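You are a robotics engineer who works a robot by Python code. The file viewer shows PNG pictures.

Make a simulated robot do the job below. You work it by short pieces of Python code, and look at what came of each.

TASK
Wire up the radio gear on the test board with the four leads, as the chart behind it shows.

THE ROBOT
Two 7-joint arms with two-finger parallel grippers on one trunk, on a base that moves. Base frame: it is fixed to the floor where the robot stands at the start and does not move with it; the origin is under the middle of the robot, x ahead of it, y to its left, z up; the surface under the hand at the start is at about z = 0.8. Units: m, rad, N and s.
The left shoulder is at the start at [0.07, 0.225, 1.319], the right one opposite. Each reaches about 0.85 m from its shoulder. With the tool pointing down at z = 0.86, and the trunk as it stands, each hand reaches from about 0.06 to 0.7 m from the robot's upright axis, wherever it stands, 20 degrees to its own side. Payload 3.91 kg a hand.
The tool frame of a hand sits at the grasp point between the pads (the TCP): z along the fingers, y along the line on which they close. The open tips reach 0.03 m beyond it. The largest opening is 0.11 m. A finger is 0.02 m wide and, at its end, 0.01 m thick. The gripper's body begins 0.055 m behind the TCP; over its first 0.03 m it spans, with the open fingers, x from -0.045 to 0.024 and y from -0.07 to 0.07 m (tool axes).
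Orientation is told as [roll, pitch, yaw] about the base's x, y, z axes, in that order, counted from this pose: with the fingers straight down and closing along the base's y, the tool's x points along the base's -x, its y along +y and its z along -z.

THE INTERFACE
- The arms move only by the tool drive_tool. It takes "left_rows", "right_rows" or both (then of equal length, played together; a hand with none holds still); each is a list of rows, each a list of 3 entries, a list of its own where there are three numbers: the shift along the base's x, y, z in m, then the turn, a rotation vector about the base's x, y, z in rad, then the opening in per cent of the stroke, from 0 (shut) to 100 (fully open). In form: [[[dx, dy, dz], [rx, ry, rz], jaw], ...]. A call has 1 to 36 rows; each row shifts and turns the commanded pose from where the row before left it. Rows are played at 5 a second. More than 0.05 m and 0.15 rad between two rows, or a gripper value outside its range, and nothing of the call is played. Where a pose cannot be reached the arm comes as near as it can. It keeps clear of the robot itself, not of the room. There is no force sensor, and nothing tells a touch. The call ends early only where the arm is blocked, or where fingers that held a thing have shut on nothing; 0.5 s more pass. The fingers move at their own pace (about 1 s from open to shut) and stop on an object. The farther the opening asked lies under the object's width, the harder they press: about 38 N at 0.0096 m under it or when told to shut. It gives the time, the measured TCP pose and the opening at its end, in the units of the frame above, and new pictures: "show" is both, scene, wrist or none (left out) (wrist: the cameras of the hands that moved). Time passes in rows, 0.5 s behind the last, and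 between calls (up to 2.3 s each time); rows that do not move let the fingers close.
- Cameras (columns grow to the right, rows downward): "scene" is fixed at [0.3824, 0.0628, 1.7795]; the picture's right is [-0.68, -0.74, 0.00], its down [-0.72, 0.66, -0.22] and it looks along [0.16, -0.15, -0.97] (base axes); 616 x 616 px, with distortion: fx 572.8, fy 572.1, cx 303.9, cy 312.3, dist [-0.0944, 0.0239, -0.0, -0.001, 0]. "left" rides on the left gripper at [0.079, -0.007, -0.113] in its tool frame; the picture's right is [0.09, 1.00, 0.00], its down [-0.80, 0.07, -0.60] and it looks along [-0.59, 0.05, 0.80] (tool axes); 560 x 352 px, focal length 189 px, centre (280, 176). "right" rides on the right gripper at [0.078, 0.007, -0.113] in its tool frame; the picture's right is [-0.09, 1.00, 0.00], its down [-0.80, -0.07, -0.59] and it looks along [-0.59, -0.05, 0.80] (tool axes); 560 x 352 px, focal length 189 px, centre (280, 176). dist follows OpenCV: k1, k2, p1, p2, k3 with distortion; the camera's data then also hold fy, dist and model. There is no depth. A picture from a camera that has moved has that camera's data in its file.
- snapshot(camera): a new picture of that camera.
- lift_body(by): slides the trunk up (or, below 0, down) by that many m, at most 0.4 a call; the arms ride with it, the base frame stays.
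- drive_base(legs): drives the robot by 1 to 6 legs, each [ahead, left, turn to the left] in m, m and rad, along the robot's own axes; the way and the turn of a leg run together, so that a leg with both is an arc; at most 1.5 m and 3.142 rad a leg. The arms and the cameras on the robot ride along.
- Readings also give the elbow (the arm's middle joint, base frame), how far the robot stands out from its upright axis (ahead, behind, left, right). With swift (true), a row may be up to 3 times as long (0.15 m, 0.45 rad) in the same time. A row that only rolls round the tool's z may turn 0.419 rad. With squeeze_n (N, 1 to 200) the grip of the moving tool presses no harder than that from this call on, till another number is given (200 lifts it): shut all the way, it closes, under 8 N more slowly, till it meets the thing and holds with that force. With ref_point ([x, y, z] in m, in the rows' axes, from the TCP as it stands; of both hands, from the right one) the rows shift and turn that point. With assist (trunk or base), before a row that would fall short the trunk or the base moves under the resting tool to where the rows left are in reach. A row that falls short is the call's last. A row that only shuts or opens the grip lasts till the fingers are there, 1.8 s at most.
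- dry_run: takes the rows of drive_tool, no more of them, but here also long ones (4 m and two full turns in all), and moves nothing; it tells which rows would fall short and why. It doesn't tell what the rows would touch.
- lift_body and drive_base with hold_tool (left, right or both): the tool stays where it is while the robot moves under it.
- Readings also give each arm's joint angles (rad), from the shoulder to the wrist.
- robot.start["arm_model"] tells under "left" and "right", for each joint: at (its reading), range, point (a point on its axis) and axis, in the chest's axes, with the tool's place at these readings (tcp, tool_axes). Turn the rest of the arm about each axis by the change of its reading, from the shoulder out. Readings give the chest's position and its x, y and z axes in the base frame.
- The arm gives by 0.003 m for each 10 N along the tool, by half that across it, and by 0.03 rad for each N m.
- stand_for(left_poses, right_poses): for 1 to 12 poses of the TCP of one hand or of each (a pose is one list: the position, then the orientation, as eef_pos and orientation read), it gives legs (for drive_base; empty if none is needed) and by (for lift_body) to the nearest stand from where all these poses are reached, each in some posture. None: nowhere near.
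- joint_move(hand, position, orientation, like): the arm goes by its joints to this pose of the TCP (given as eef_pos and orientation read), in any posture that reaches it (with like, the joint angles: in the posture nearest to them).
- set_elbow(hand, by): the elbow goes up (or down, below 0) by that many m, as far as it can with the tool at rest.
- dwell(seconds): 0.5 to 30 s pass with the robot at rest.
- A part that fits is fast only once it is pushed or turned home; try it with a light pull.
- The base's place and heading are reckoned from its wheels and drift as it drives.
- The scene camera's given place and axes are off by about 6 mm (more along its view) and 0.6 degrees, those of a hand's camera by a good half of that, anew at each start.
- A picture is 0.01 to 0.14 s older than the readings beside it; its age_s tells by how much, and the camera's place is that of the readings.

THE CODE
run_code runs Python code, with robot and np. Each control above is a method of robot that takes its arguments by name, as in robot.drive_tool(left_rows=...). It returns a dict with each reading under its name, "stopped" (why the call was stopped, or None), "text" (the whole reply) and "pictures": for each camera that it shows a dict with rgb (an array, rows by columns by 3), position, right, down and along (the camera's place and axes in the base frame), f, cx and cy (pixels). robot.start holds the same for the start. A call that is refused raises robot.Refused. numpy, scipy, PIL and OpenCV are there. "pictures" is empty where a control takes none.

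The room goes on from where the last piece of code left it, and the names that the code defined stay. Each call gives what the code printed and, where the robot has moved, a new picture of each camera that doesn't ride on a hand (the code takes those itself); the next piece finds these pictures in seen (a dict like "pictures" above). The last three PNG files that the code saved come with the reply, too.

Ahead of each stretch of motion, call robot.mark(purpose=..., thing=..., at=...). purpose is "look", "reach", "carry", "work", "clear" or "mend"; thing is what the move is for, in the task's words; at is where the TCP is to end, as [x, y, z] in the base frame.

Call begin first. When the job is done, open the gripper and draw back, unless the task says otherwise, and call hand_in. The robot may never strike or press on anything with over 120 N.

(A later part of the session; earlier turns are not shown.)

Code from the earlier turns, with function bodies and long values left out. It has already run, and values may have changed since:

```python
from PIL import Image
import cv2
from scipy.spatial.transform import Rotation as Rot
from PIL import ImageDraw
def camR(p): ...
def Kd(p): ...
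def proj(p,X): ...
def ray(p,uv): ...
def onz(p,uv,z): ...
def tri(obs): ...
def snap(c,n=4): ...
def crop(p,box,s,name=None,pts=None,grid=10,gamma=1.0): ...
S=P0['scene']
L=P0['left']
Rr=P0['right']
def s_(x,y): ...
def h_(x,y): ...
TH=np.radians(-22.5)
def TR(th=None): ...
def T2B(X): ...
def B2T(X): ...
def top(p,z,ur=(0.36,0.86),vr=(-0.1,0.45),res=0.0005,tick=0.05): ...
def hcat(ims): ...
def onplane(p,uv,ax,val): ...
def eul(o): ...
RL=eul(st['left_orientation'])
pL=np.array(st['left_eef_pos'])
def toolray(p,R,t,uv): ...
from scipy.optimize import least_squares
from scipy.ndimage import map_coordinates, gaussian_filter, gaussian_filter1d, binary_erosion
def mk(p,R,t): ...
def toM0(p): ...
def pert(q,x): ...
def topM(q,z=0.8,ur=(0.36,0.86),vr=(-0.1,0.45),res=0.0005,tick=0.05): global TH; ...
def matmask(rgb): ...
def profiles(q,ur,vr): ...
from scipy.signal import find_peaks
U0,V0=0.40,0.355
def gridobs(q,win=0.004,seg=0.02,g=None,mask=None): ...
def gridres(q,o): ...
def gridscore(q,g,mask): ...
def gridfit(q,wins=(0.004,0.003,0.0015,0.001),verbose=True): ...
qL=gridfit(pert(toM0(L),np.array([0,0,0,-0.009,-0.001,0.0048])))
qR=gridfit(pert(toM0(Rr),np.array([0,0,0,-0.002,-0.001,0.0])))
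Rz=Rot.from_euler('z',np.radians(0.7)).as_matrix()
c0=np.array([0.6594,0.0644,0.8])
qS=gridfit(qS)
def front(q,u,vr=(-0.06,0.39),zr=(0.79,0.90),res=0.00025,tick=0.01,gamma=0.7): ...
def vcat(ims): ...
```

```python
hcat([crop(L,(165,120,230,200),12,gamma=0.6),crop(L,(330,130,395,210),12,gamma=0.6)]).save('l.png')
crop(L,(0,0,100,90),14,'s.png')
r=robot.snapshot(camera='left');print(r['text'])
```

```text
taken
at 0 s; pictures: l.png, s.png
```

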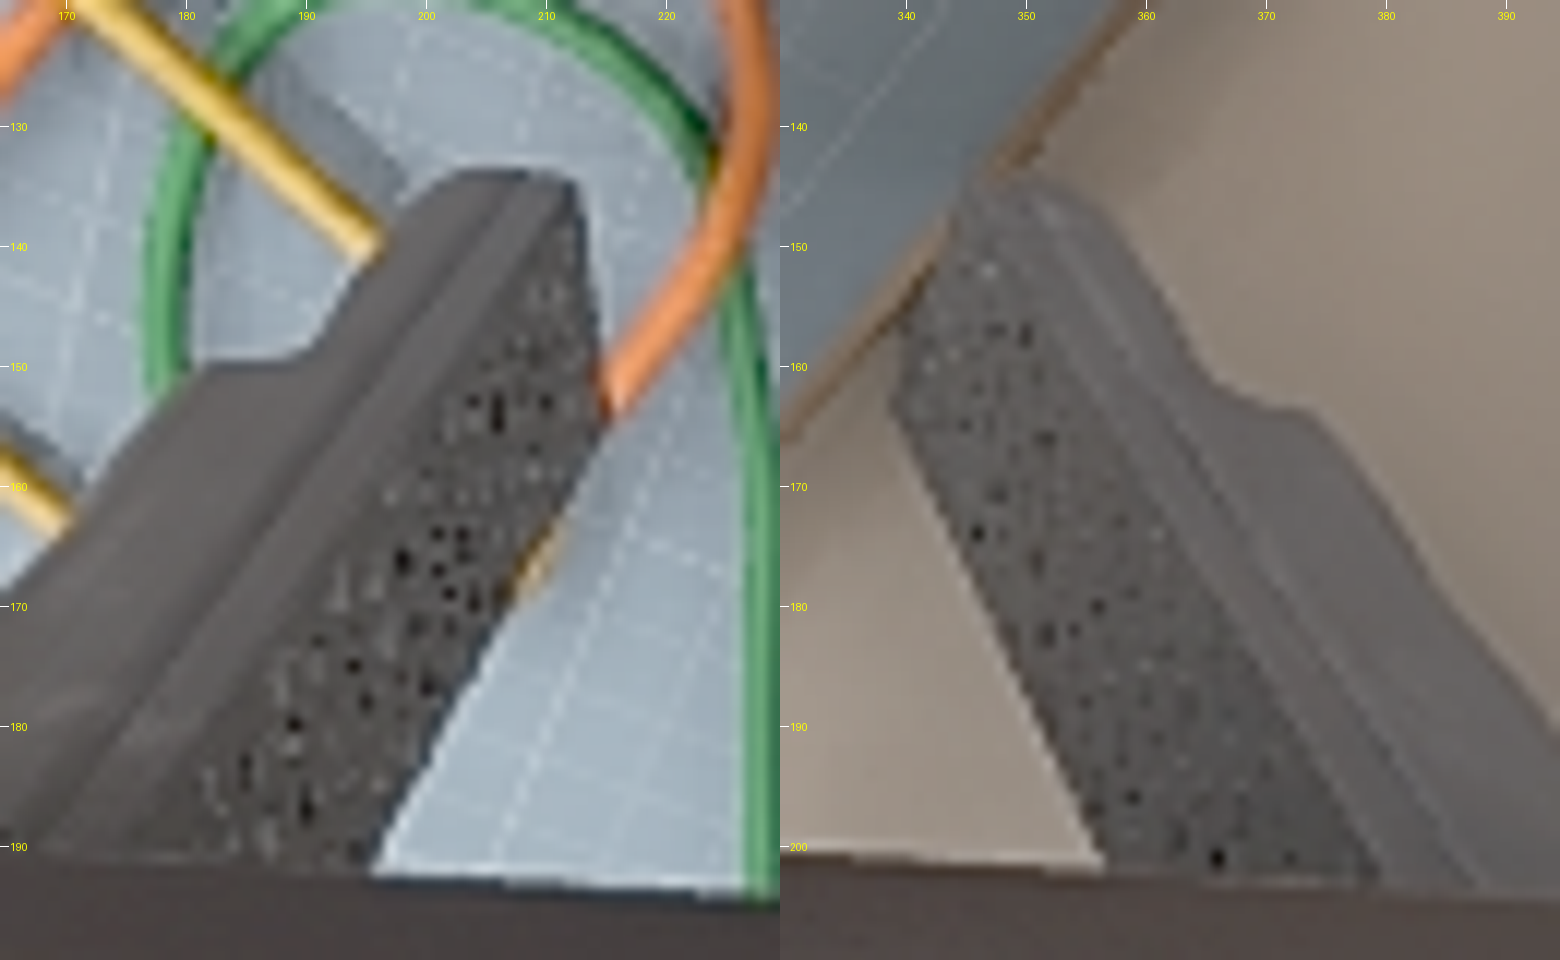

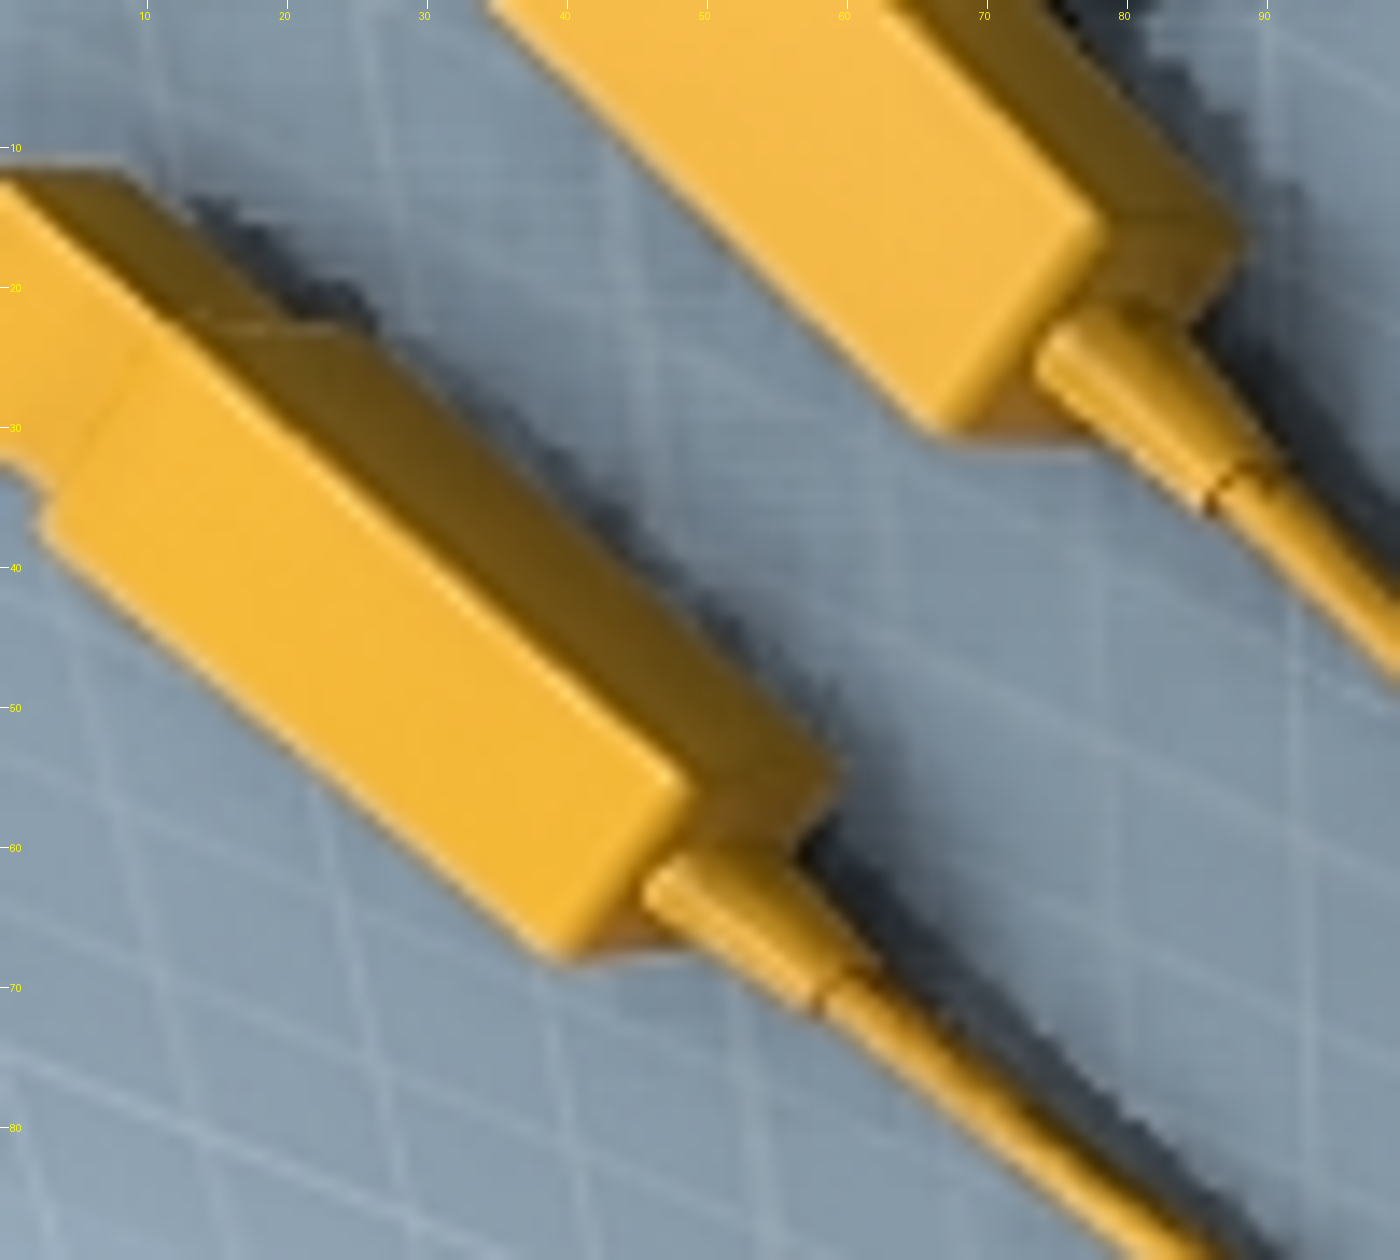

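```python
Rtc0=RL.T@camR(L); ttc0=(L['position']-pL)@RL
print(Rtc0,ttc0)
ct=mk(L,Rtc0,ttc0)
def plane(q,uv,ax,val):
    v=ray(q,uv);o=q['position'];return o+v*((val-o[ax])/v[:,ax])[:,None]
uvm=[(212.4,134.2),(215.2,155.3),(195.5,192)];uvp=[(345.8,144.0),(338.4,163.3),(356.8,201.5)]
print(plane(ct,uvm,1,-0.055),plane(ct,uvp,1,0.055))
def fres(x):
    q=pert(ct,x);w=x[6]
    a=proj(q,[[w,-.055,.03],[-w,-.055,.03],[w,.055,.03],[-w,.055,.03]])-np.array(uvm[:2]+uvp[:2])
    return np.r_[a.ravel()/0.4,x[:3]/0.004]
r=least_squares(fres,np.r_[np.zeros(6),0.01],x_scale=1e-3);print(r.x,r.fun)
print('tool axes in M by nominal',Rot.from_matrix(camR(qL)@Rtc0.T@np.diag([-1,1,-1.])).as_euler('xyz',degrees=True))
# yellow plug size
b=onz(qL,[(60.3,54.7),(24.5,22.5)],0.8);print(b,np.linalg.norm(b[0]-b[1]))
for h in (0.010,0.011,0.012,0.013):
    t=onz(qL,[(49.5,55.3),(39.5,68.7),(1.8,37.5)],0.8+h);print(h,t.round(4).tolist(),np.linalg.norm(t[0]-t[1]),np.linalg.norm(t[1]-t[2]))
b=onz(qL,[(122,171.3),(132.3,177)],0.8);print(b,np.linalg.norm(b[0]-b[1]))
for h in (0.009,0.010,0.011,0.012):
    t=onz(qL,[(116.2,176),(127.6,181.6),(121.6,193),(110,187)],0.8+h);print(h,t.round(4).tolist(),np.linalg.norm(t[0]-t[1]),np.linalg.norm(t[1]-t[2]))
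TH=np.radians(-23.5)
poses=[list(T2B([u,v,z]))+[0,0,TH+np.radians(y)] for u,v,z,y in [(0.69,0.327,0.86,0),(0.69,-0.008,0.86,0),(0.43,0.04,0.83,-110),(0.6,-0.035,0.83,0)]]
print(robot.stand_for(left_poses=[[float(x) for x in p] for p in poses])['text'])
```

```text
[[ 0.0852 -0.8021 -0.591 ]
 [ 0.9964  0.0684  0.0509]
 [-0.0004 -0.5932  0.805 ]] [ 0.0784 -0.0075 -0.1125]
[[ 0.0116 -0.055   0.0274]
 [-0.0077 -0.055   0.0274]
 [-0.0077 -0.055  -0.0196]] [[ 0.0095  0.055   0.033 ]
 [-0.0116  0.055   0.0355]
 [-0.0108  0.055  -0.0156]]
[-0.0022 -0.0005  0.0028 -0.0002  0.0011 -0.0011  0.0099] [-0.0586 -0.3915  0.1291 -0.4952 -1.367  -0.0086  1.399   0.9569 -0.5604
 -0.1271  0.691 ]
tool axes in M by nominal [ 0.066  0.07  23.482]
[[0.458  0.1125 0.8   ]
 [0.4463 0.0917 0.8   ]] 0.023849821267533964
0.01 [[0.4572, 0.1134, 0.81], [0.4719, 0.1051, 0.81], [0.4603, 0.0847, 0.81]] 0.016881859388252485 0.02348380173434443
0.011 [[0.4566, 0.1143, 0.811], [0.4712, 0.106, 0.811], [0.4597, 0.0857, 0.811]] 0.01678299425195237 0.023346273680952035
0.012 [[0.4561, 0.1152, 0.812], [0.4706, 0.1069, 0.812], [0.4591, 0.0868, 0.812]] 0.016684129115652296 0.02320874562755967
0.013 [[0.4555, 0.116, 0.813], [0.47, 0.1079, 0.813], [0.4586, 0.0878, 0.813]] 0.016585263979352168 0.02307121757416725
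[[0.5621 0.161  0.8   ]
 [0.5655 0.1721 0.8   ]] 0.011632146725783254
0.009 [[0.5625, 0.1605, 0.809], [0.5653, 0.1723, 0.809], [0.588, 0.1669, 0.809], [0.584, 0.1545, 0.809]] 0.01206692812515471 0.02334100379052811
0.01 [[0.5614, 0.1611, 0.81], [0.5641, 0.1728, 0.81], [0.5867, 0.1675, 0.81], [0.5827, 0.1552, 0.81]] 0.01199667208324721 0.02320510785052891
0.011 [[0.5602, 0.1617, 0.811], [0.563, 0.1733, 0.811], [0.5854, 0.168, 0.811], [0.5815, 0.1558, 0.811]] 0.011926416041339736 0.02306921191052971
0.012 [[0.5591, 0.1623, 0.812], [0.5618, 0.1738, 0.812], [0.5841, 0.1686, 0.812], [0.5802, 0.1564, 0.812]] 0.011856159999432181 0.0229333159705305
legs: [[0.225, -0.225, 0.0]]
by: 0.0
at 0 s; pictures: scene
```

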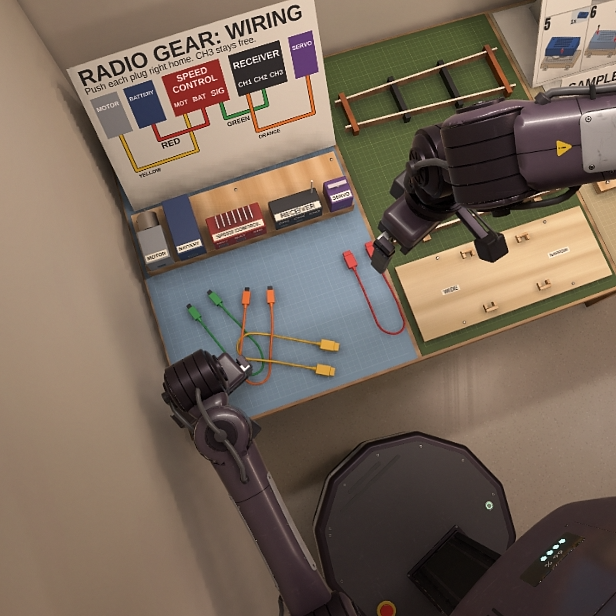

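```python
HE=pert(ct,r.x); Rtc=camR(HE); ttc=HE['position'].copy()
goal=T2B([0.112,-0.07,0])[:2]
th=TH; c,s=np.cos(-th/2),np.sin(-th/2)
leg=np.array([[c,-s],[s,c]])@goal/np.sinc(th/2/np.pi)
end=np.r_[goal,0]+TR()@pL
print(leg,end)
robot.mark(purpose='reach',thing='orange lead',at=[float(x) for x in end])
rd=robot.drive_base(legs=[[float(leg[0]),float(leg[1]),float(th)]])
print(rd['text'])
L1=snap('left');R1=snap('right')
crop(L1,(0,0,560,352),3,'l.png',grid=50);crop(R1,(0,0,560,352),3,'r.png',grid=50)
print(B2T(rd['left_eef_pos']))
```

```text
[ 0.0961 -0.092 ] [ 0.5995 -0.2188  0.8632]
time_s: 2.1
left_eef_pos: [0.6009, -0.2186, 0.8636]
left_orientation: [0.001, 0.003, -0.409]
left_width: 0.1098
left_joint angles: [0.286, -0.07, -0.251, 1.386, 0.033, -1.677, 0.227]
left_elbow: [0.311, 0.0074, 1.0374]
right_eef_pos: [0.4193, -0.501, 1.1095]
right_orientation: [0.002, 0.005, -0.408]
right_width: 0.1101
right_joint angles: [-0.716, 2.55, 0.606, 1.923, -0.965, 0.504, 2.717]
right_elbow: [0.1501, -0.5602, 1.4982]
trunk travel left (down, up): [-0.814, 0.126]
robot x, y, heading: [0.0724, -0.1068, -0.402]
stands out: [0.571, 0.265, 0.281, 0.464]
chest position: [0.0792, -0.1126, 1.3187]
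chest axes: [[0.9183, -0.3958, -0.0047], [0.3958, 0.9183, 0.0018], [0.0036, -0.0035, 1.0]]
[0.6382 0.0391 0.8636]
at 2 s; pictures: scene, l.png, r.png
```

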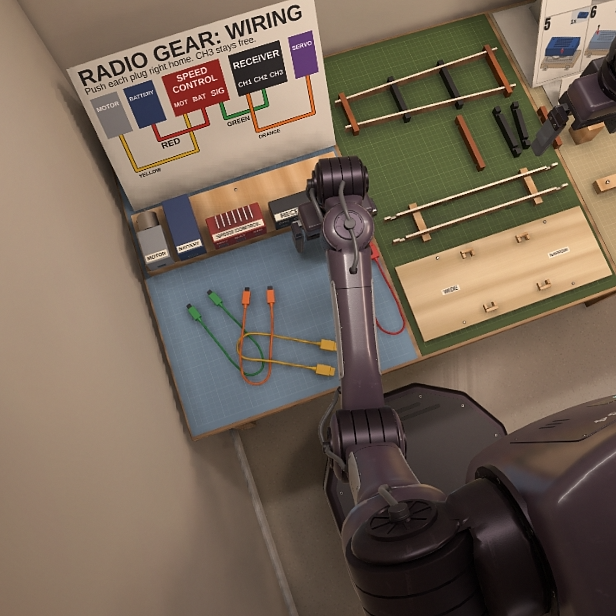

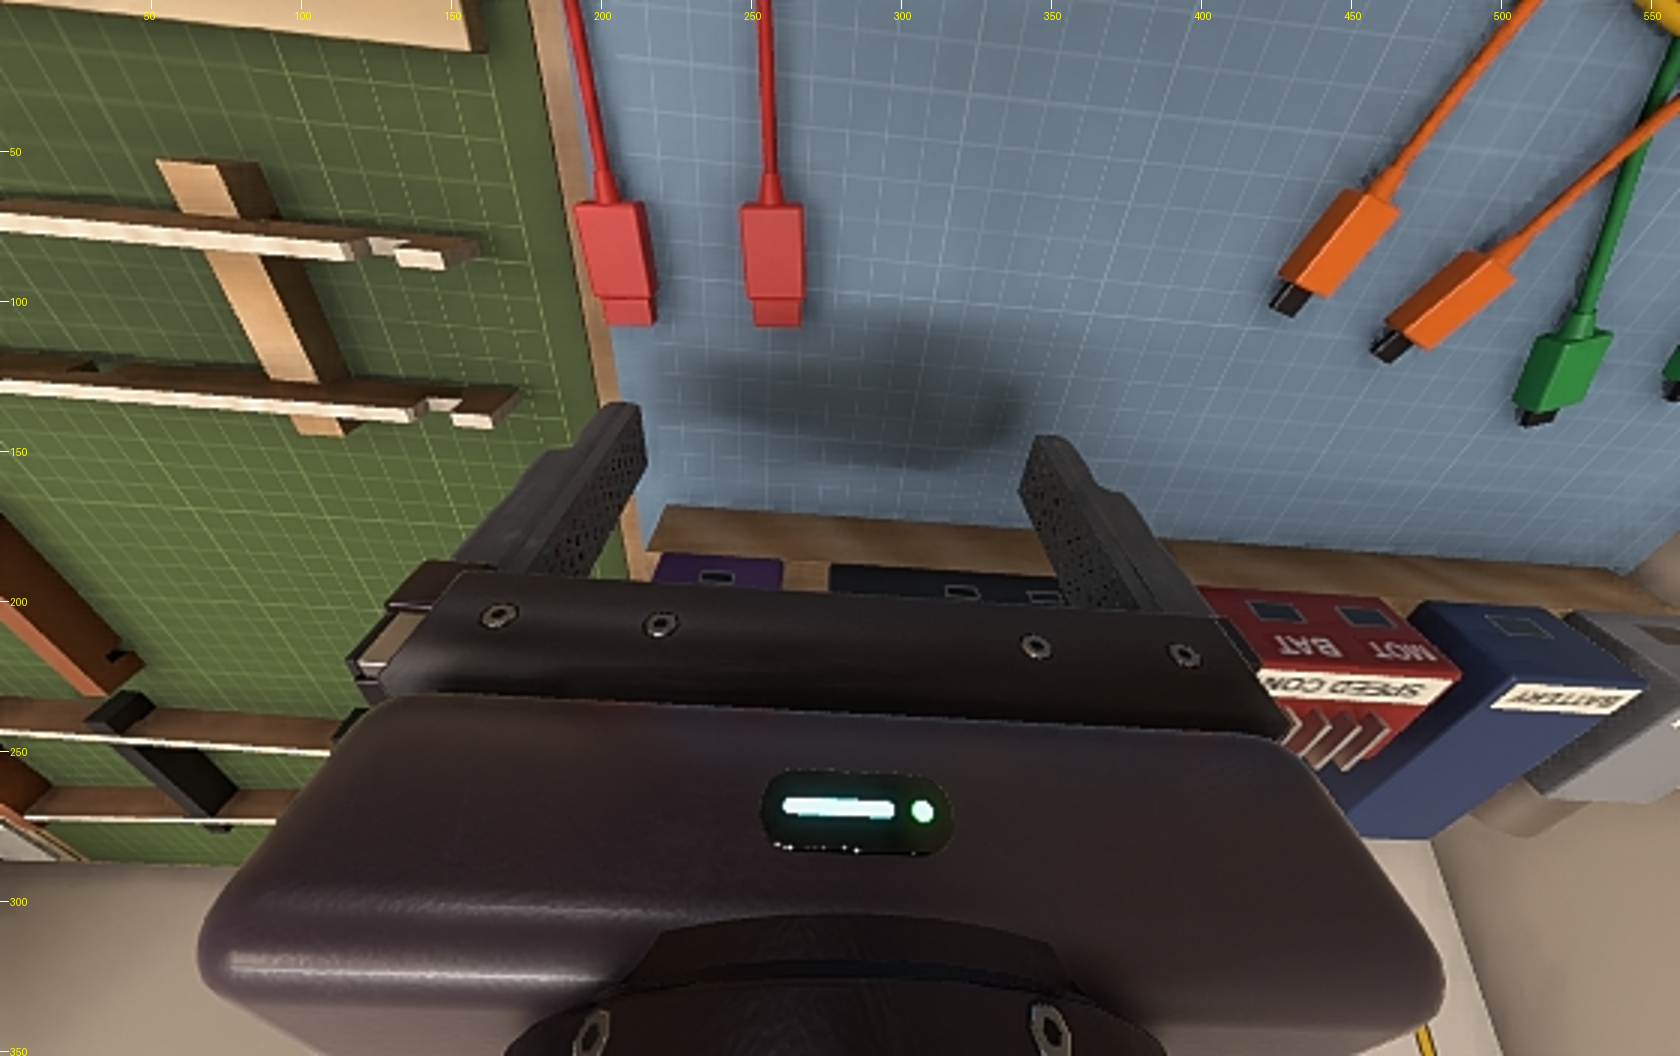

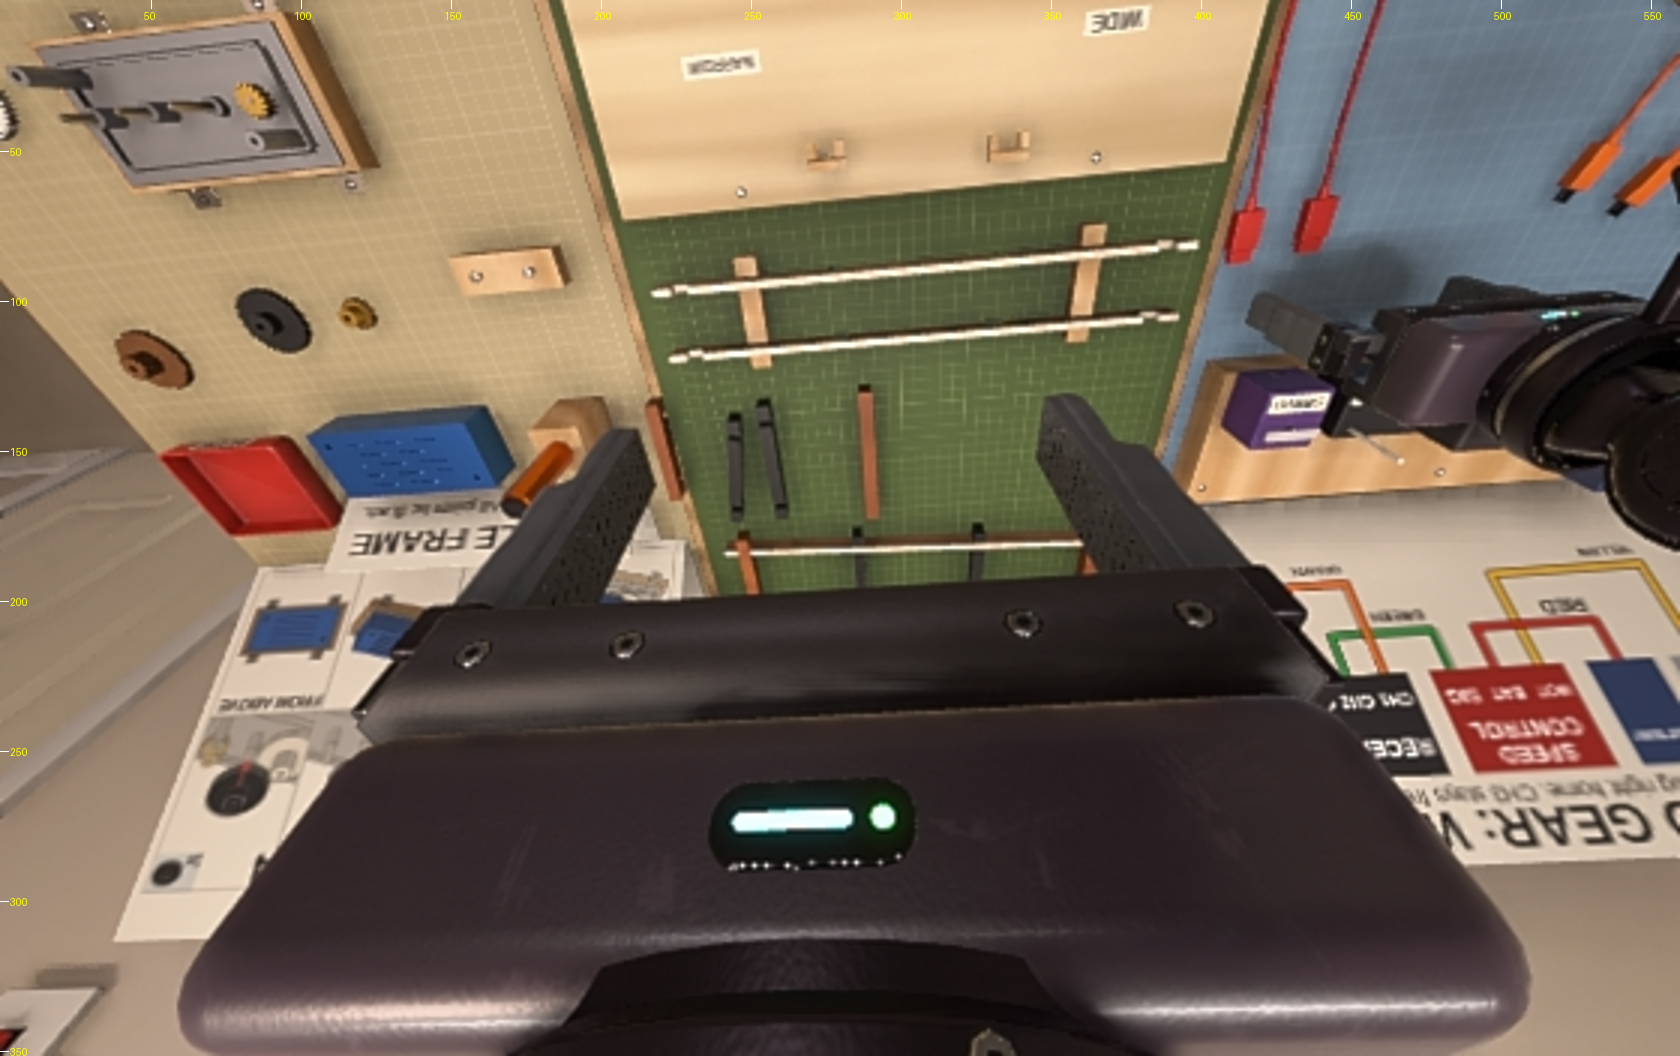

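```python
F=np.diag([-1.,1,-1])
def toolM(q):
    R=camR(q)@Rtc.T; return R,q['position']-R@ttc
def toolB(p):
    R=camR(p)@Rtc0.T; return R,p['position']-R@ttc0
def rpy(R): return Rot.from_matrix(R@F).as_euler('xyz',degrees=True)
R_,t_=toolM(qL); OFF=t_-B2T(pL)
LOG=[]
def locate(p=None,search=0.0,n=4,verbose=True):
    global OFF,CUR
    if p is None: p=snap('left',n)
    Rb,tb=toolB(p); R=TR().T@Rb; t=B2T(tb)+OFF
    q=mk(p,R@Rtc,t+R@ttc)
    if search:
        g=np.log(q['rgb'][...,:2].astype(float).mean(2)+1);g=np.clip(g-gaussian_filter(g,2),-.05,.05);mask=binary_erosion(matmask(q['rgb']),iterations=3).astype(float)
        d=np.arange(-search,search+1e-6,0.001)
        sc=[(gridscore(pert(q,np.array([0,0,0,a,b,0])),g,mask),a,b) for a in d for b in d]
        s,a,b=max(sc);print('search',a,b);q=pert(q,np.array([0,0,0,a,b,0]))
    q=gridfit(q,verbose=verbose); R,t=toolM(q); OFF=t-B2T(tb)
    q['tool']=(R,t);q['read']=(TR().T@Rb,B2T(tb));LOG.append(q);CUR=q
    print('tool M',(t*1e3).round(2),'rpy',rpy(R).round(2),'| read rpy',rpy(TR().T@Rb).round(2),'OFF',(OFF*1e3).round(2))
    return q
q1=locate(snap('left',8),search=0.008)
def scene():
    p=snap('scene',4);return mk(p,camR(qS),qS['position'])
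s1=scene()
vcat([front(q1,0.6835,vr=(0.15,0.35),zr=(0.795,0.87),res=0.000125),front(q1,0.6825,vr=(-0.04,0.16),zr=(0.795,0.87),res=0.000125)]).save('l.png')
vcat([crop(q1,(415,45,560,150),10),crop(q1,(170,50,315,115),10)]).save('r.png')
crop(s1,(170,400,330,616),6,'s.png',gamma=0.6)
print(onz(q1,[(222,168.3),(300,174),(450,183.8),(541,189.5)],0.8))
```

```text
search 0.0010000000000000009 -0.002
n 308 sd px 0.167 inl 0.96 dpos mm [ 0.8251 -0.0663  0.2559] drot deg [-0.0465  0.2431 -0.1225] sig mm [0.1298 0.0669 0.0686]
tool M [634.02  28.55 867.19] rpy [0.03 0.23 0.13] | read rpy [ 0.08 -0.02  0.26] OFF [ -4.17 -12.22   3.75]
[[ 0.6835 -0.0331  0.8   ]
 [ 0.6841  0.0576  0.8   ]
 [ 0.6837  0.2436  0.8   ]
 [ 0.683   0.3641  0.8   ]]
at 2 s; pictures: l.png, r.png, s.png
```

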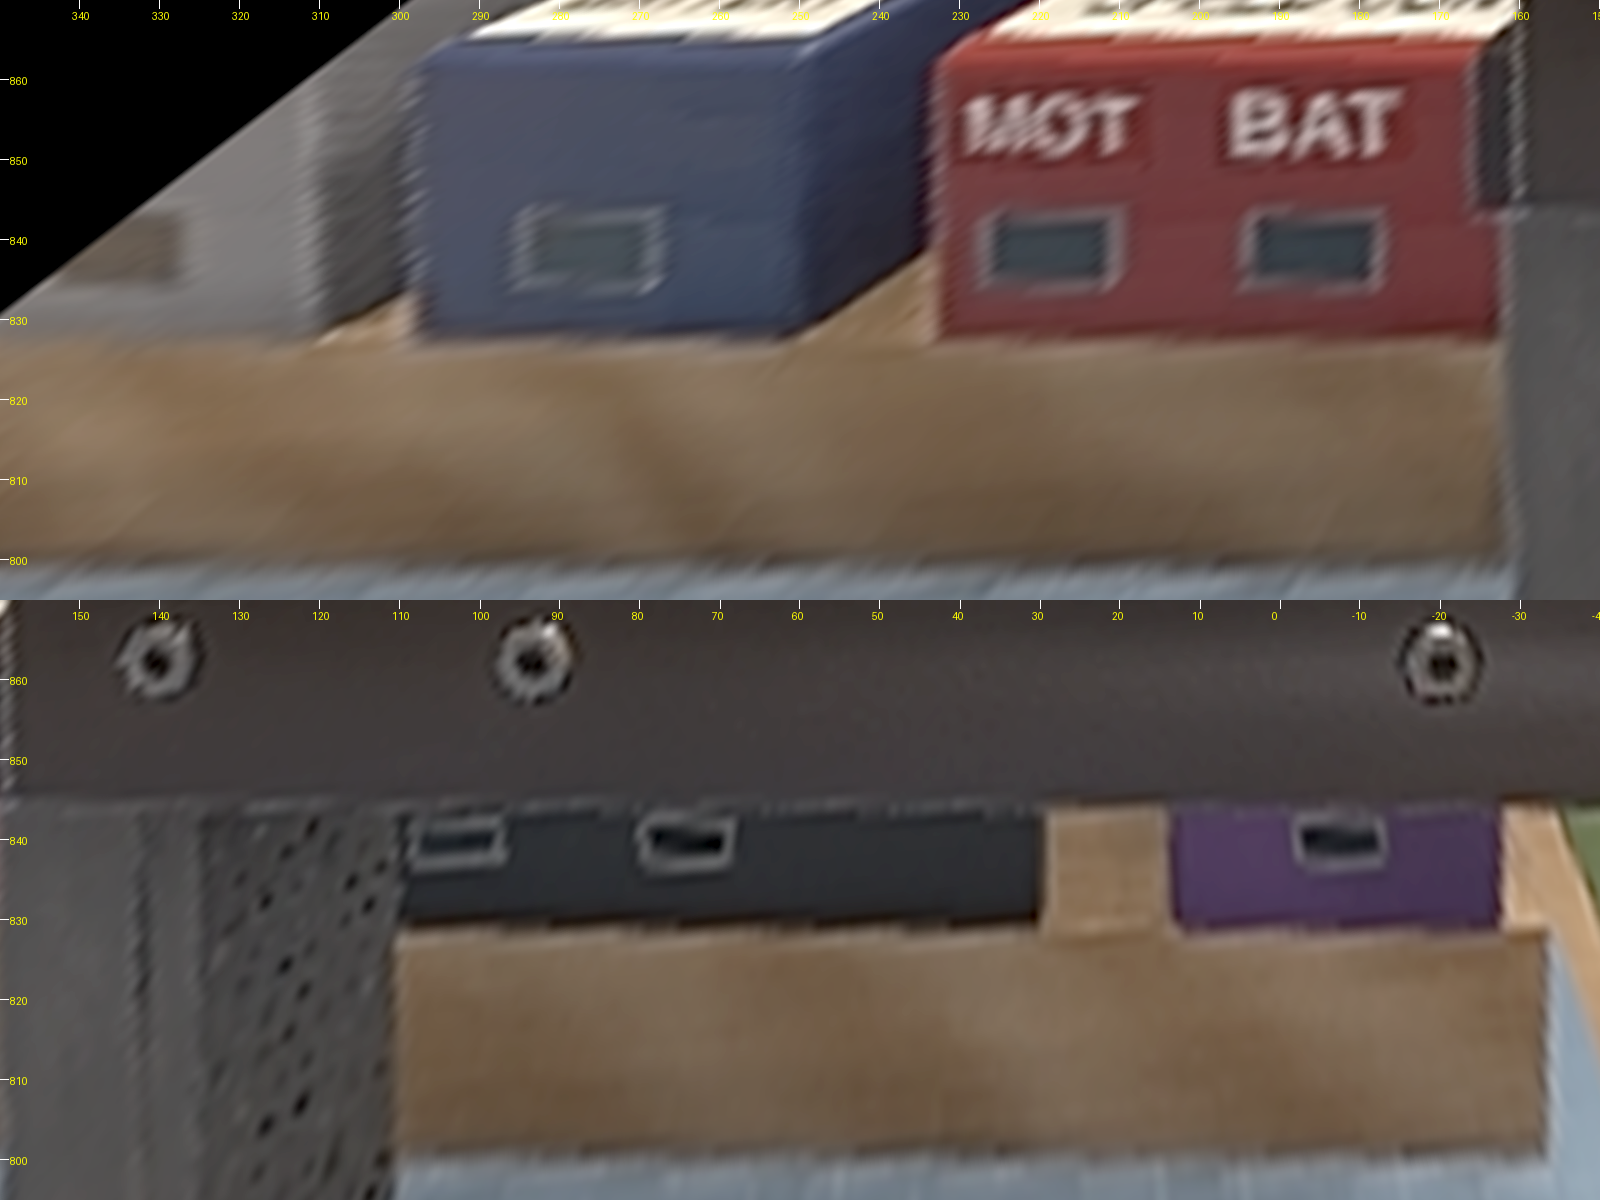

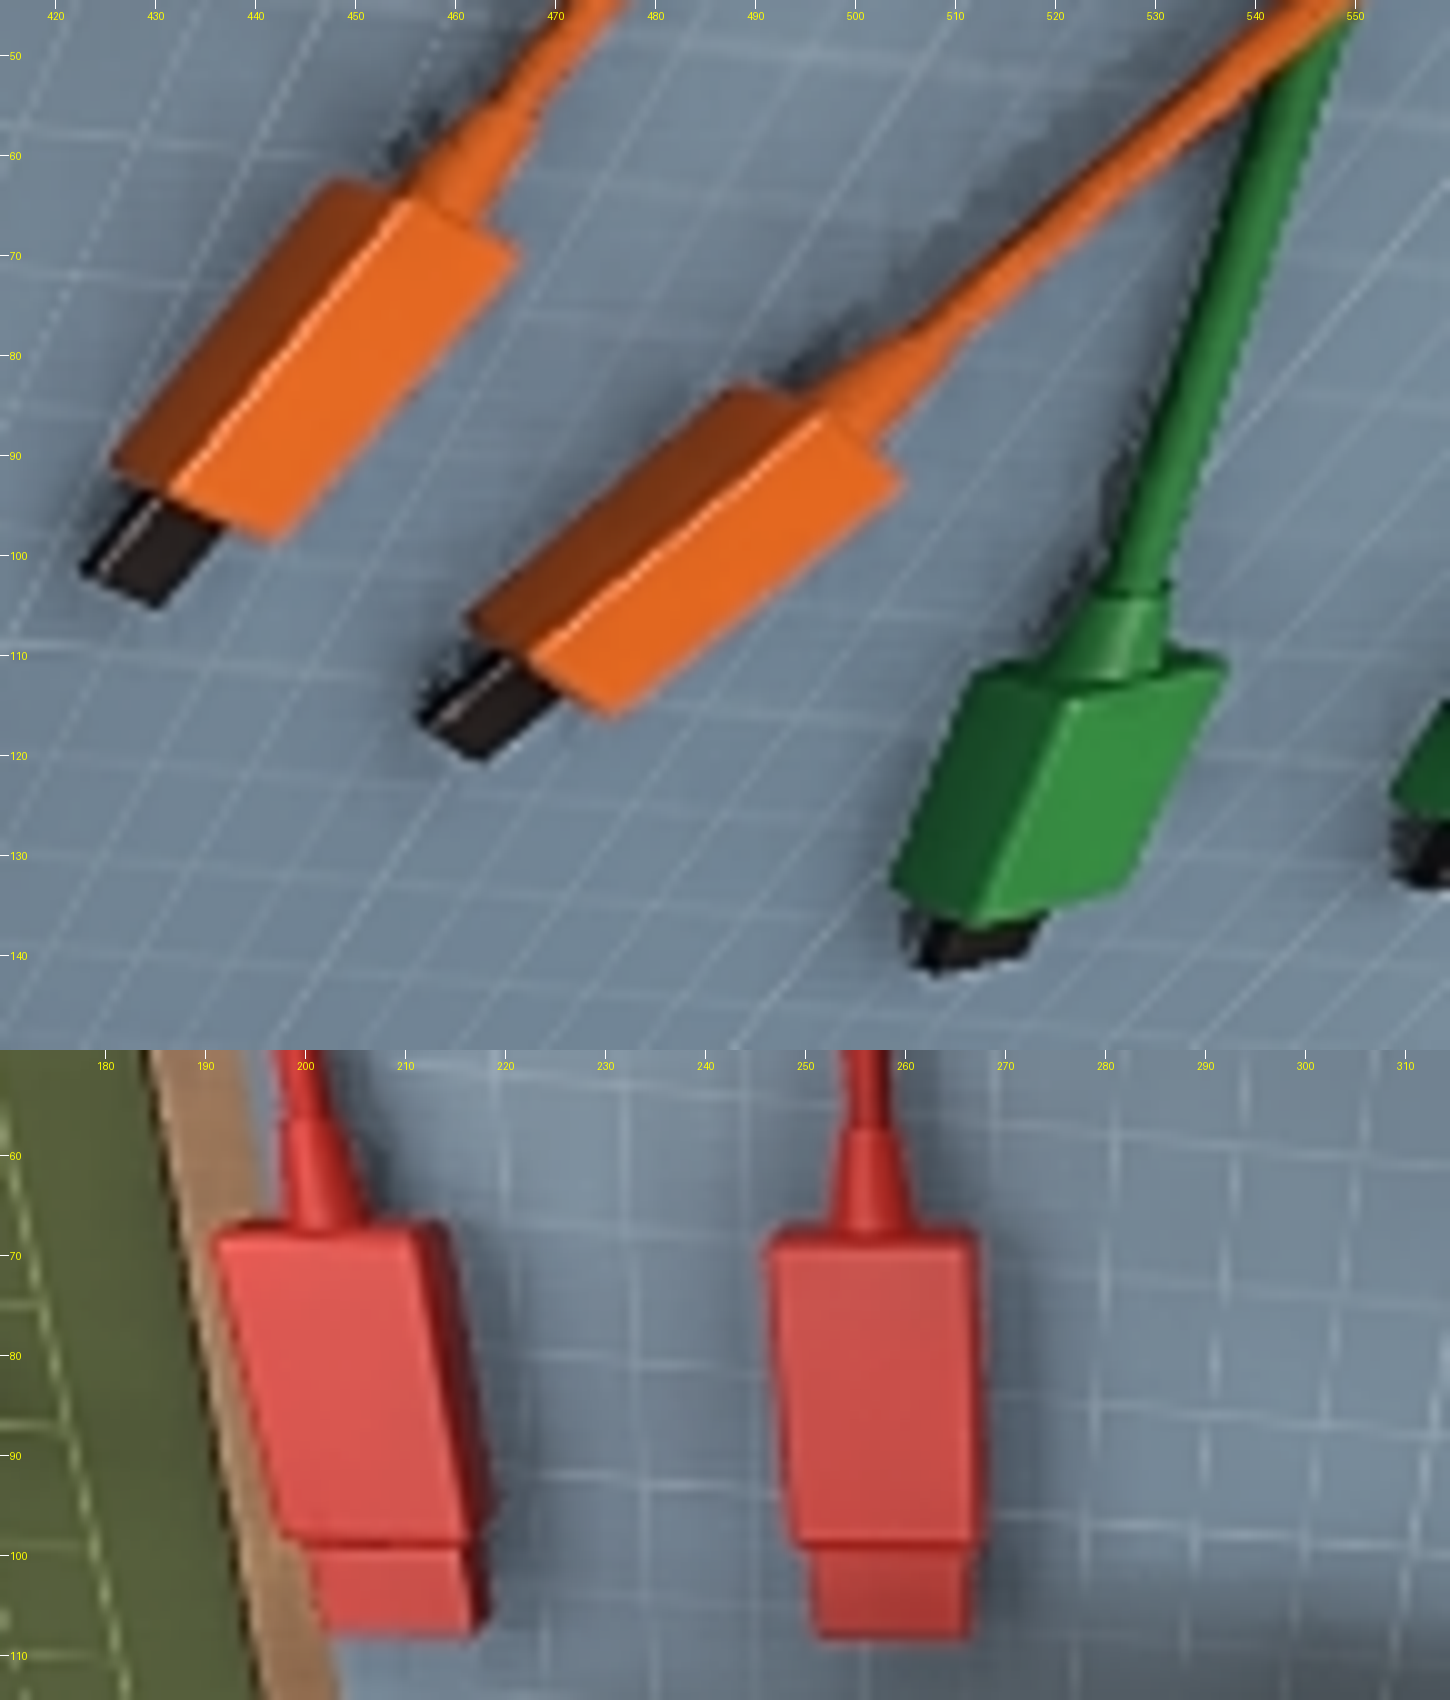

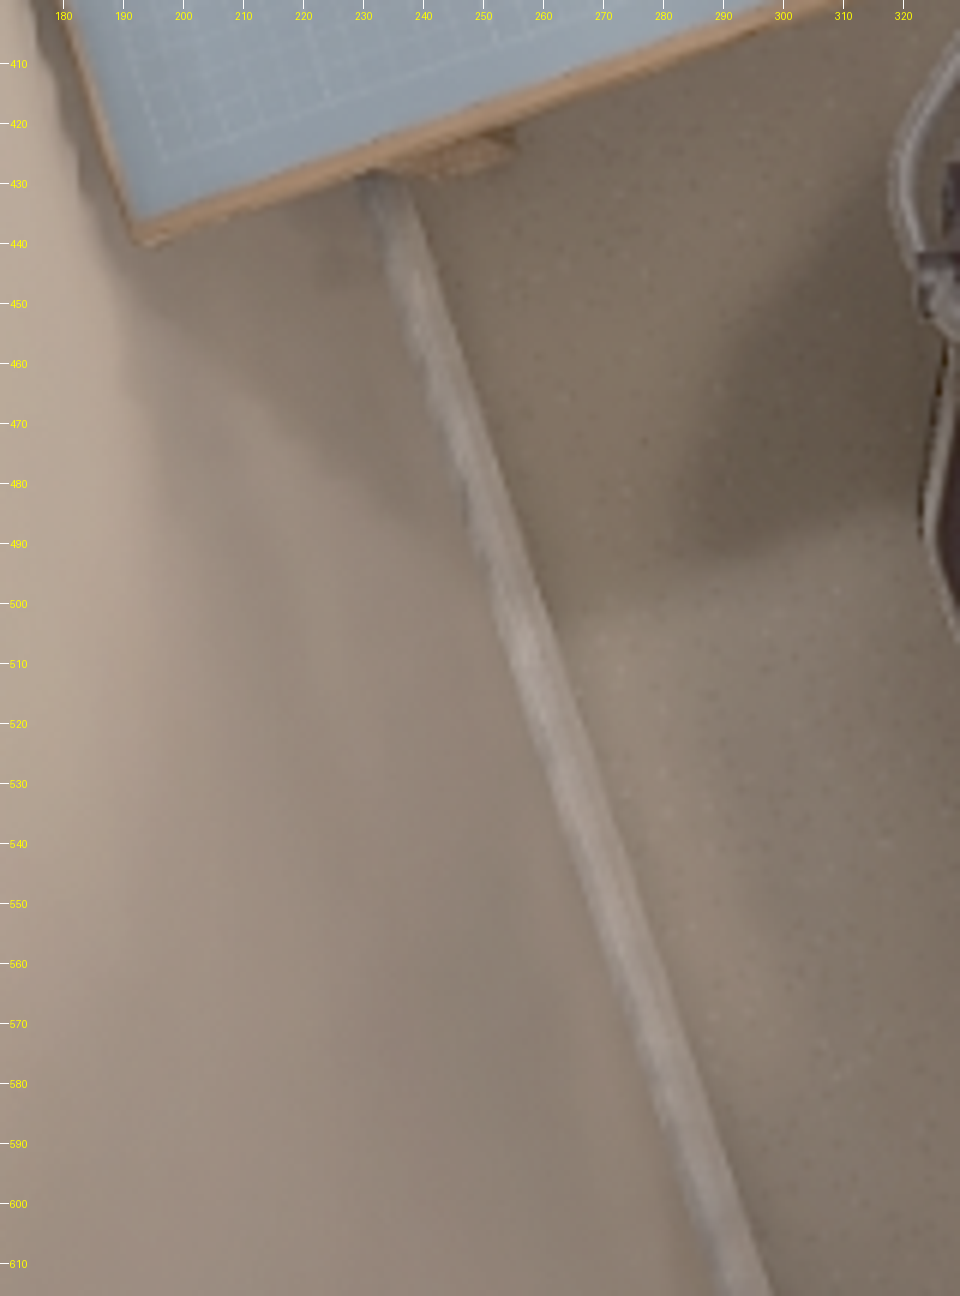

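```python
from scipy.spatial import ConvexHull
import itertools
DIM={'s':np.array([24,12,9,7,8,4])*1e-3,'b':np.array([24,17,10,8,15,7])*1e-3}
SG=np.array(list(itertools.product([-.5,.5],repeat=3)))
def prot(x): return Rot.from_euler('xyz',x[3:6],degrees=True).as_matrix()
def boxes(x,d):
    R=prot(x); return [(SG*d[:3])@R.T+x[:3],(SG*d[3:]+[d[0]/2+d[3]/2,0,0])@R.T+x[:3],(SG*[0.014,0.0065,0.0065]+[-d[0]/2-.007,0,0])@R.T+x[:3]]
def fingerboxes(q,w):
    R,t=q['tool']; return [(SG*[0.02,0.011,0.075]+[0,s*(w/2+.0055),-0.0075])@R.T+t for s in (-1,1)]
def inhull(h,p,m=0): return (p@h.equations[:,:2].T+h.equations[:,2]).max(1)<m
def plugobs(q,x,d,span=2.5,occ=[]):
    B=boxes(x,d);P=[proj(q,b) for b in B];H=[ConvexHull(p) for p in P];O=[ConvexHull(proj(q,b)) for b in occ]
    a=q['rgb'].astype(float);out=[];s=np.linspace(-span,span,21)
    for k in (0,1):
        for (i,j),eq in zip(H[k].simplices,H[k].equations):
            ln=np.linalg.norm(P[k][i]-P[k][j])
            if ln<4: continue
            for f in np.arange(1.8,ln-1.79,1.0)/ln:
                c=P[k][i]*(1-f)+P[k][j]*f;n=eq[:2]
                if any(inhull(H[m],c[None],1.0)[0] for m in range(3) if m!=k) or any(inhull(h,c[None],0.3)[0] for h in O): continue
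                pts=c+s[:,None]*n
                if pts.min()<0 or pts[:,0].max()>a.shape[1]-1 or pts[:,1].max()>a.shape[0]-1: continue
                I=np.stack([map_coordinates(a[...,ch],[pts[:,1],pts[:,0]],order=1) for ch in range(3)],1)
                dc=I[:3].mean(0)-I[-3:].mean(0)
                if np.linalg.norm(dc)<25: continue
                al=np.clip((I-I[-3:].mean(0))@dc/(dc@dc),0,1)
                e=-span+np.trapezoid(al,s) if hasattr(np,'trapezoid') else -span+np.trapz(al,s)
                out.append((k,i,j,*(c+e*n),*n))
    return np.array(out)
def plugres(q,x,d,o):
    if len(o)==0: return np.zeros(0)
    P=np.array([proj(q,b) for b in boxes(x,d)[:2]]);k,i,j=o[:,:3].astype(int).T
    A=P[k,i];t=P[k,j]-A;n=np.c_[t[:,1],-t[:,0]];n/=np.linalg.norm(n,axis=1,keepdims=True);n*=np.sign((n*o[:,5:7]).sum(1))[:,None]
    return ((o[:,3:5]-A)*n).sum(1)
def plugfit(qs,x,kind,sig=(5e-3,5e-3,1e-5,.01,.01,20),spans=(4,3,2.5,2.5),verbose=True):
    d=DIM[kind];x0=np.array(x,float);x=x0.copy();sig=np.array(sig)
    for sp in spans:
        os=[plugobs(q,x,d,sp,fingerboxes(q,q['w']) if 'w' in q else []) for q in qs]
        r=least_squares(lambda y:np.concatenate([plugres(q,x0+y*sig,d,o) for q,o in zip(qs,os)]+[y*0.5]),(x-x0)/sig,loss='soft_l1',f_scale=0.3)
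        x=x0+r.x*sig
    if verbose: print('plug',(x[:3]*1e3).round(2),x[3:].round(2),'n',len(r.fun)-6,'rms %.2f mean %.2f'%(np.sqrt(np.mean(r.fun[:-6]**2)),r.fun[:-6].mean()))
    return x
EDG=[(i,j) for i in range(8) for j in range(i) if abs(SG[i]-SG[j]).sum()==1]
def show(q,x,kind,half=32,s=12,extra=[],gamma=0.7,draw=True):
    c=proj(q,x[:3])[0].round().astype(int);box=(c[0]-half,c[1]-half,c[0]+half,c[1]+half)
    im=crop(q,tuple(int(b) for b in box),s,gamma=gamma);d=ImageDraw.Draw(im)
    if draw:
      for b in boxes(x,DIM[kind])[:2]:
        P=(proj(q,b)-box[:2]+.5)*s
        for i,j in EDG: d.line([*P[i],*P[j]],fill=(0,255,255))
      for b in extra:
        P=(proj(q,b)-box[:2]+.5)*s
        for i in range(len(P)): d.line([*P[i-1],*P[i]],fill=(255,0,255))
    return im
def colmask(rgb,c):
    h=cv2.cvtColor(rgb,cv2.COLOR_RGB2HSV).astype(int);H,S_,V=h[...,0],h[...,1],h[...,2]
    m={'O':(H>=6)&(H<=14),'Y':(H>=16)&(H<=28),'G':(H>=55)&(H<=80),'R':(H<=4)|(H>=174)}[c]
    return m&(S_>125)&(V>40)
KIND={'O':'s','G':'s','Y':'b','R':'b'}
PL={}
for nm,(u,v,y) in dict(G1=(.588,.300,18),G2=(.602,.257,24),O1=(.585,.205,-23),O2=(.573,.164,-15),Y1=(.459,.099,-119),Y2=(.420,.120,-119),R1=(.589,.008,4),R2=(.592,-.035,3)).items():
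    k=KIND[nm[0]];x=np.array([u,v,.8+DIM[k][2]/2,0,0,y]);print(nm)
    x=plugfit([s1 if nm[0]!='R' else qR],x,k,spans=(2.5,2,2))
    if nm in('G2','O1','O2','R1','R2'): x=plugfit([q1],x,k)
    if nm[0]=='Y': x=plugfit([qL],x,k)
    PL[nm]=x
for k,items in (('s',[('G2',[q1]),('O1',[q1]),('O2',[q1,qL])]),('b',[('R1',[q1]),('R2',[q1]),('Y1',[qL]),('Y2',[qL])])):
    for it in range(3):
        os=[[plugobs(q,PL[n],DIM[k]) for q in qs] for n,qs in items]
        def un(y):
            d=DIM[k]+y[:6]*1e-3;xs=[]
            for i,(n,qs) in enumerate(items):
                x=PL[n].copy();x[:2]+=y[6+3*i:8+3*i]*1e-3;x[5]+=y[8+3*i];x[2]=.8+d[2]/2;xs.append(x)
            return d,xs
        def f(y):
            d,xs=un(y);return np.concatenate([plugres(q,x,d,o) for x,(n,qs),oo in zip(xs,items,os) for q,o in zip(qs,oo)]+[y*.2])
        r=least_squares(f,np.zeros(6+3*len(items)),loss='soft_l1',f_scale=.3);d,xs=un(r.x);DIM[k]=d
        for x,(n,_) in zip(xs,items):PL[n]=x
    print(k,d*1e3,np.sqrt(np.mean(r.fun**2)))
vcat([hcat([show(q1,PL[n],KIND[n[0]],s=8) for n in ('G2','O1','O2')]),hcat([show(q1,PL['R2'],'b',s=8),show(qL,PL['Y1'],'b',s=8),show(qL,PL['O2'],'s',s=8)])]).save('l.png')
topM(s1,0.804,ur=(0.37,0.72),vr=(-0.08,0.40),res=0.0004).save('s.png')
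for z in (0.08,0.09,0.1): print(z,onz(s1,[(232,440),(261,530),(289,610)],z)[:,1])
print(onz(s1,[(240,440),(270,530),(296.5,610)],0)[:,1])
```

```text
G1
plug [591.09 300.8  804.5 ] [ 0.   -0.   20.16] n 21 rms 0.14 mean 0.12
G2
plug [603.69 257.58 804.5 ] [ 0.   -0.   26.31] n 21 rms 0.13 mean 0.06
plug [603.19 258.38 804.5 ] [ 0.    0.   22.04] n 65 rms 0.28 mean 0.14
O1
plug [587.24 205.79 804.5 ] [  0.   -0.  -24.1] n 21 rms 0.08 mean -0.07
plug [586.76 206.86 804.5 ] [  0.     0.   -28.79] n 87 rms 0.35 mean 0.14
O2
plug [575.1  163.86 804.5 ] [ -0.    -0.   -14.53] n 21 rms 0.06 mean 0.05
plug [574.88 164.57 804.5 ] [  0.     0.   -17.86] n 91 rms 0.30 mean 0.16
Y1
plug [461.35 100.95 805.  ] [   0.      0.   -120.59] n 31 rms 0.53 mean -0.46
plug [459.91 101.81 805.  ] [   0.     -0.   -120.88] n 124 rms 0.52 mean 0.23
Y2
plug [421.41 119.84 805.  ] [   0.     -0.   -119.13] n 33 rms 0.44 mean -0.40
plug [420.08 119.96 805.  ] [   0.     -0.   -120.16] n 69 rms 0.31 mean -0.14
R1
plug [588.98   6.89 805.  ] [0.   0.   3.24] n 17 rms 0.07 mean -0.06
plug [589.7   6.6 805. ] [-0.   -0.    4.43] n 86 rms 0.41 mean -0.37
R2
plug [592.23 -37.22 805.  ] [0.   0.   3.92] n 18 rms 0.06 mean 0.05
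plug [593.01 -38.93 805.  ] [0.   0.   1.13] n 86 rms 0.72 mean 0.29
s [23.5018 11.1516 10.4041  8.3151  9.8779  1.4274] 0.24696402761185415
b [23.1837 15.6913 11.5949  7.4193 16.4116  8.3709] 0.3949586445940319
0.08 [0.3832 0.3836 0.3791]
0.09 [0.3822 0.3825 0.378 ]
0.1 [0.3811 0.3814 0.377 ]
[0.3687 0.3669 0.3668]
at 2 s; pictures: l.png, s.png
```

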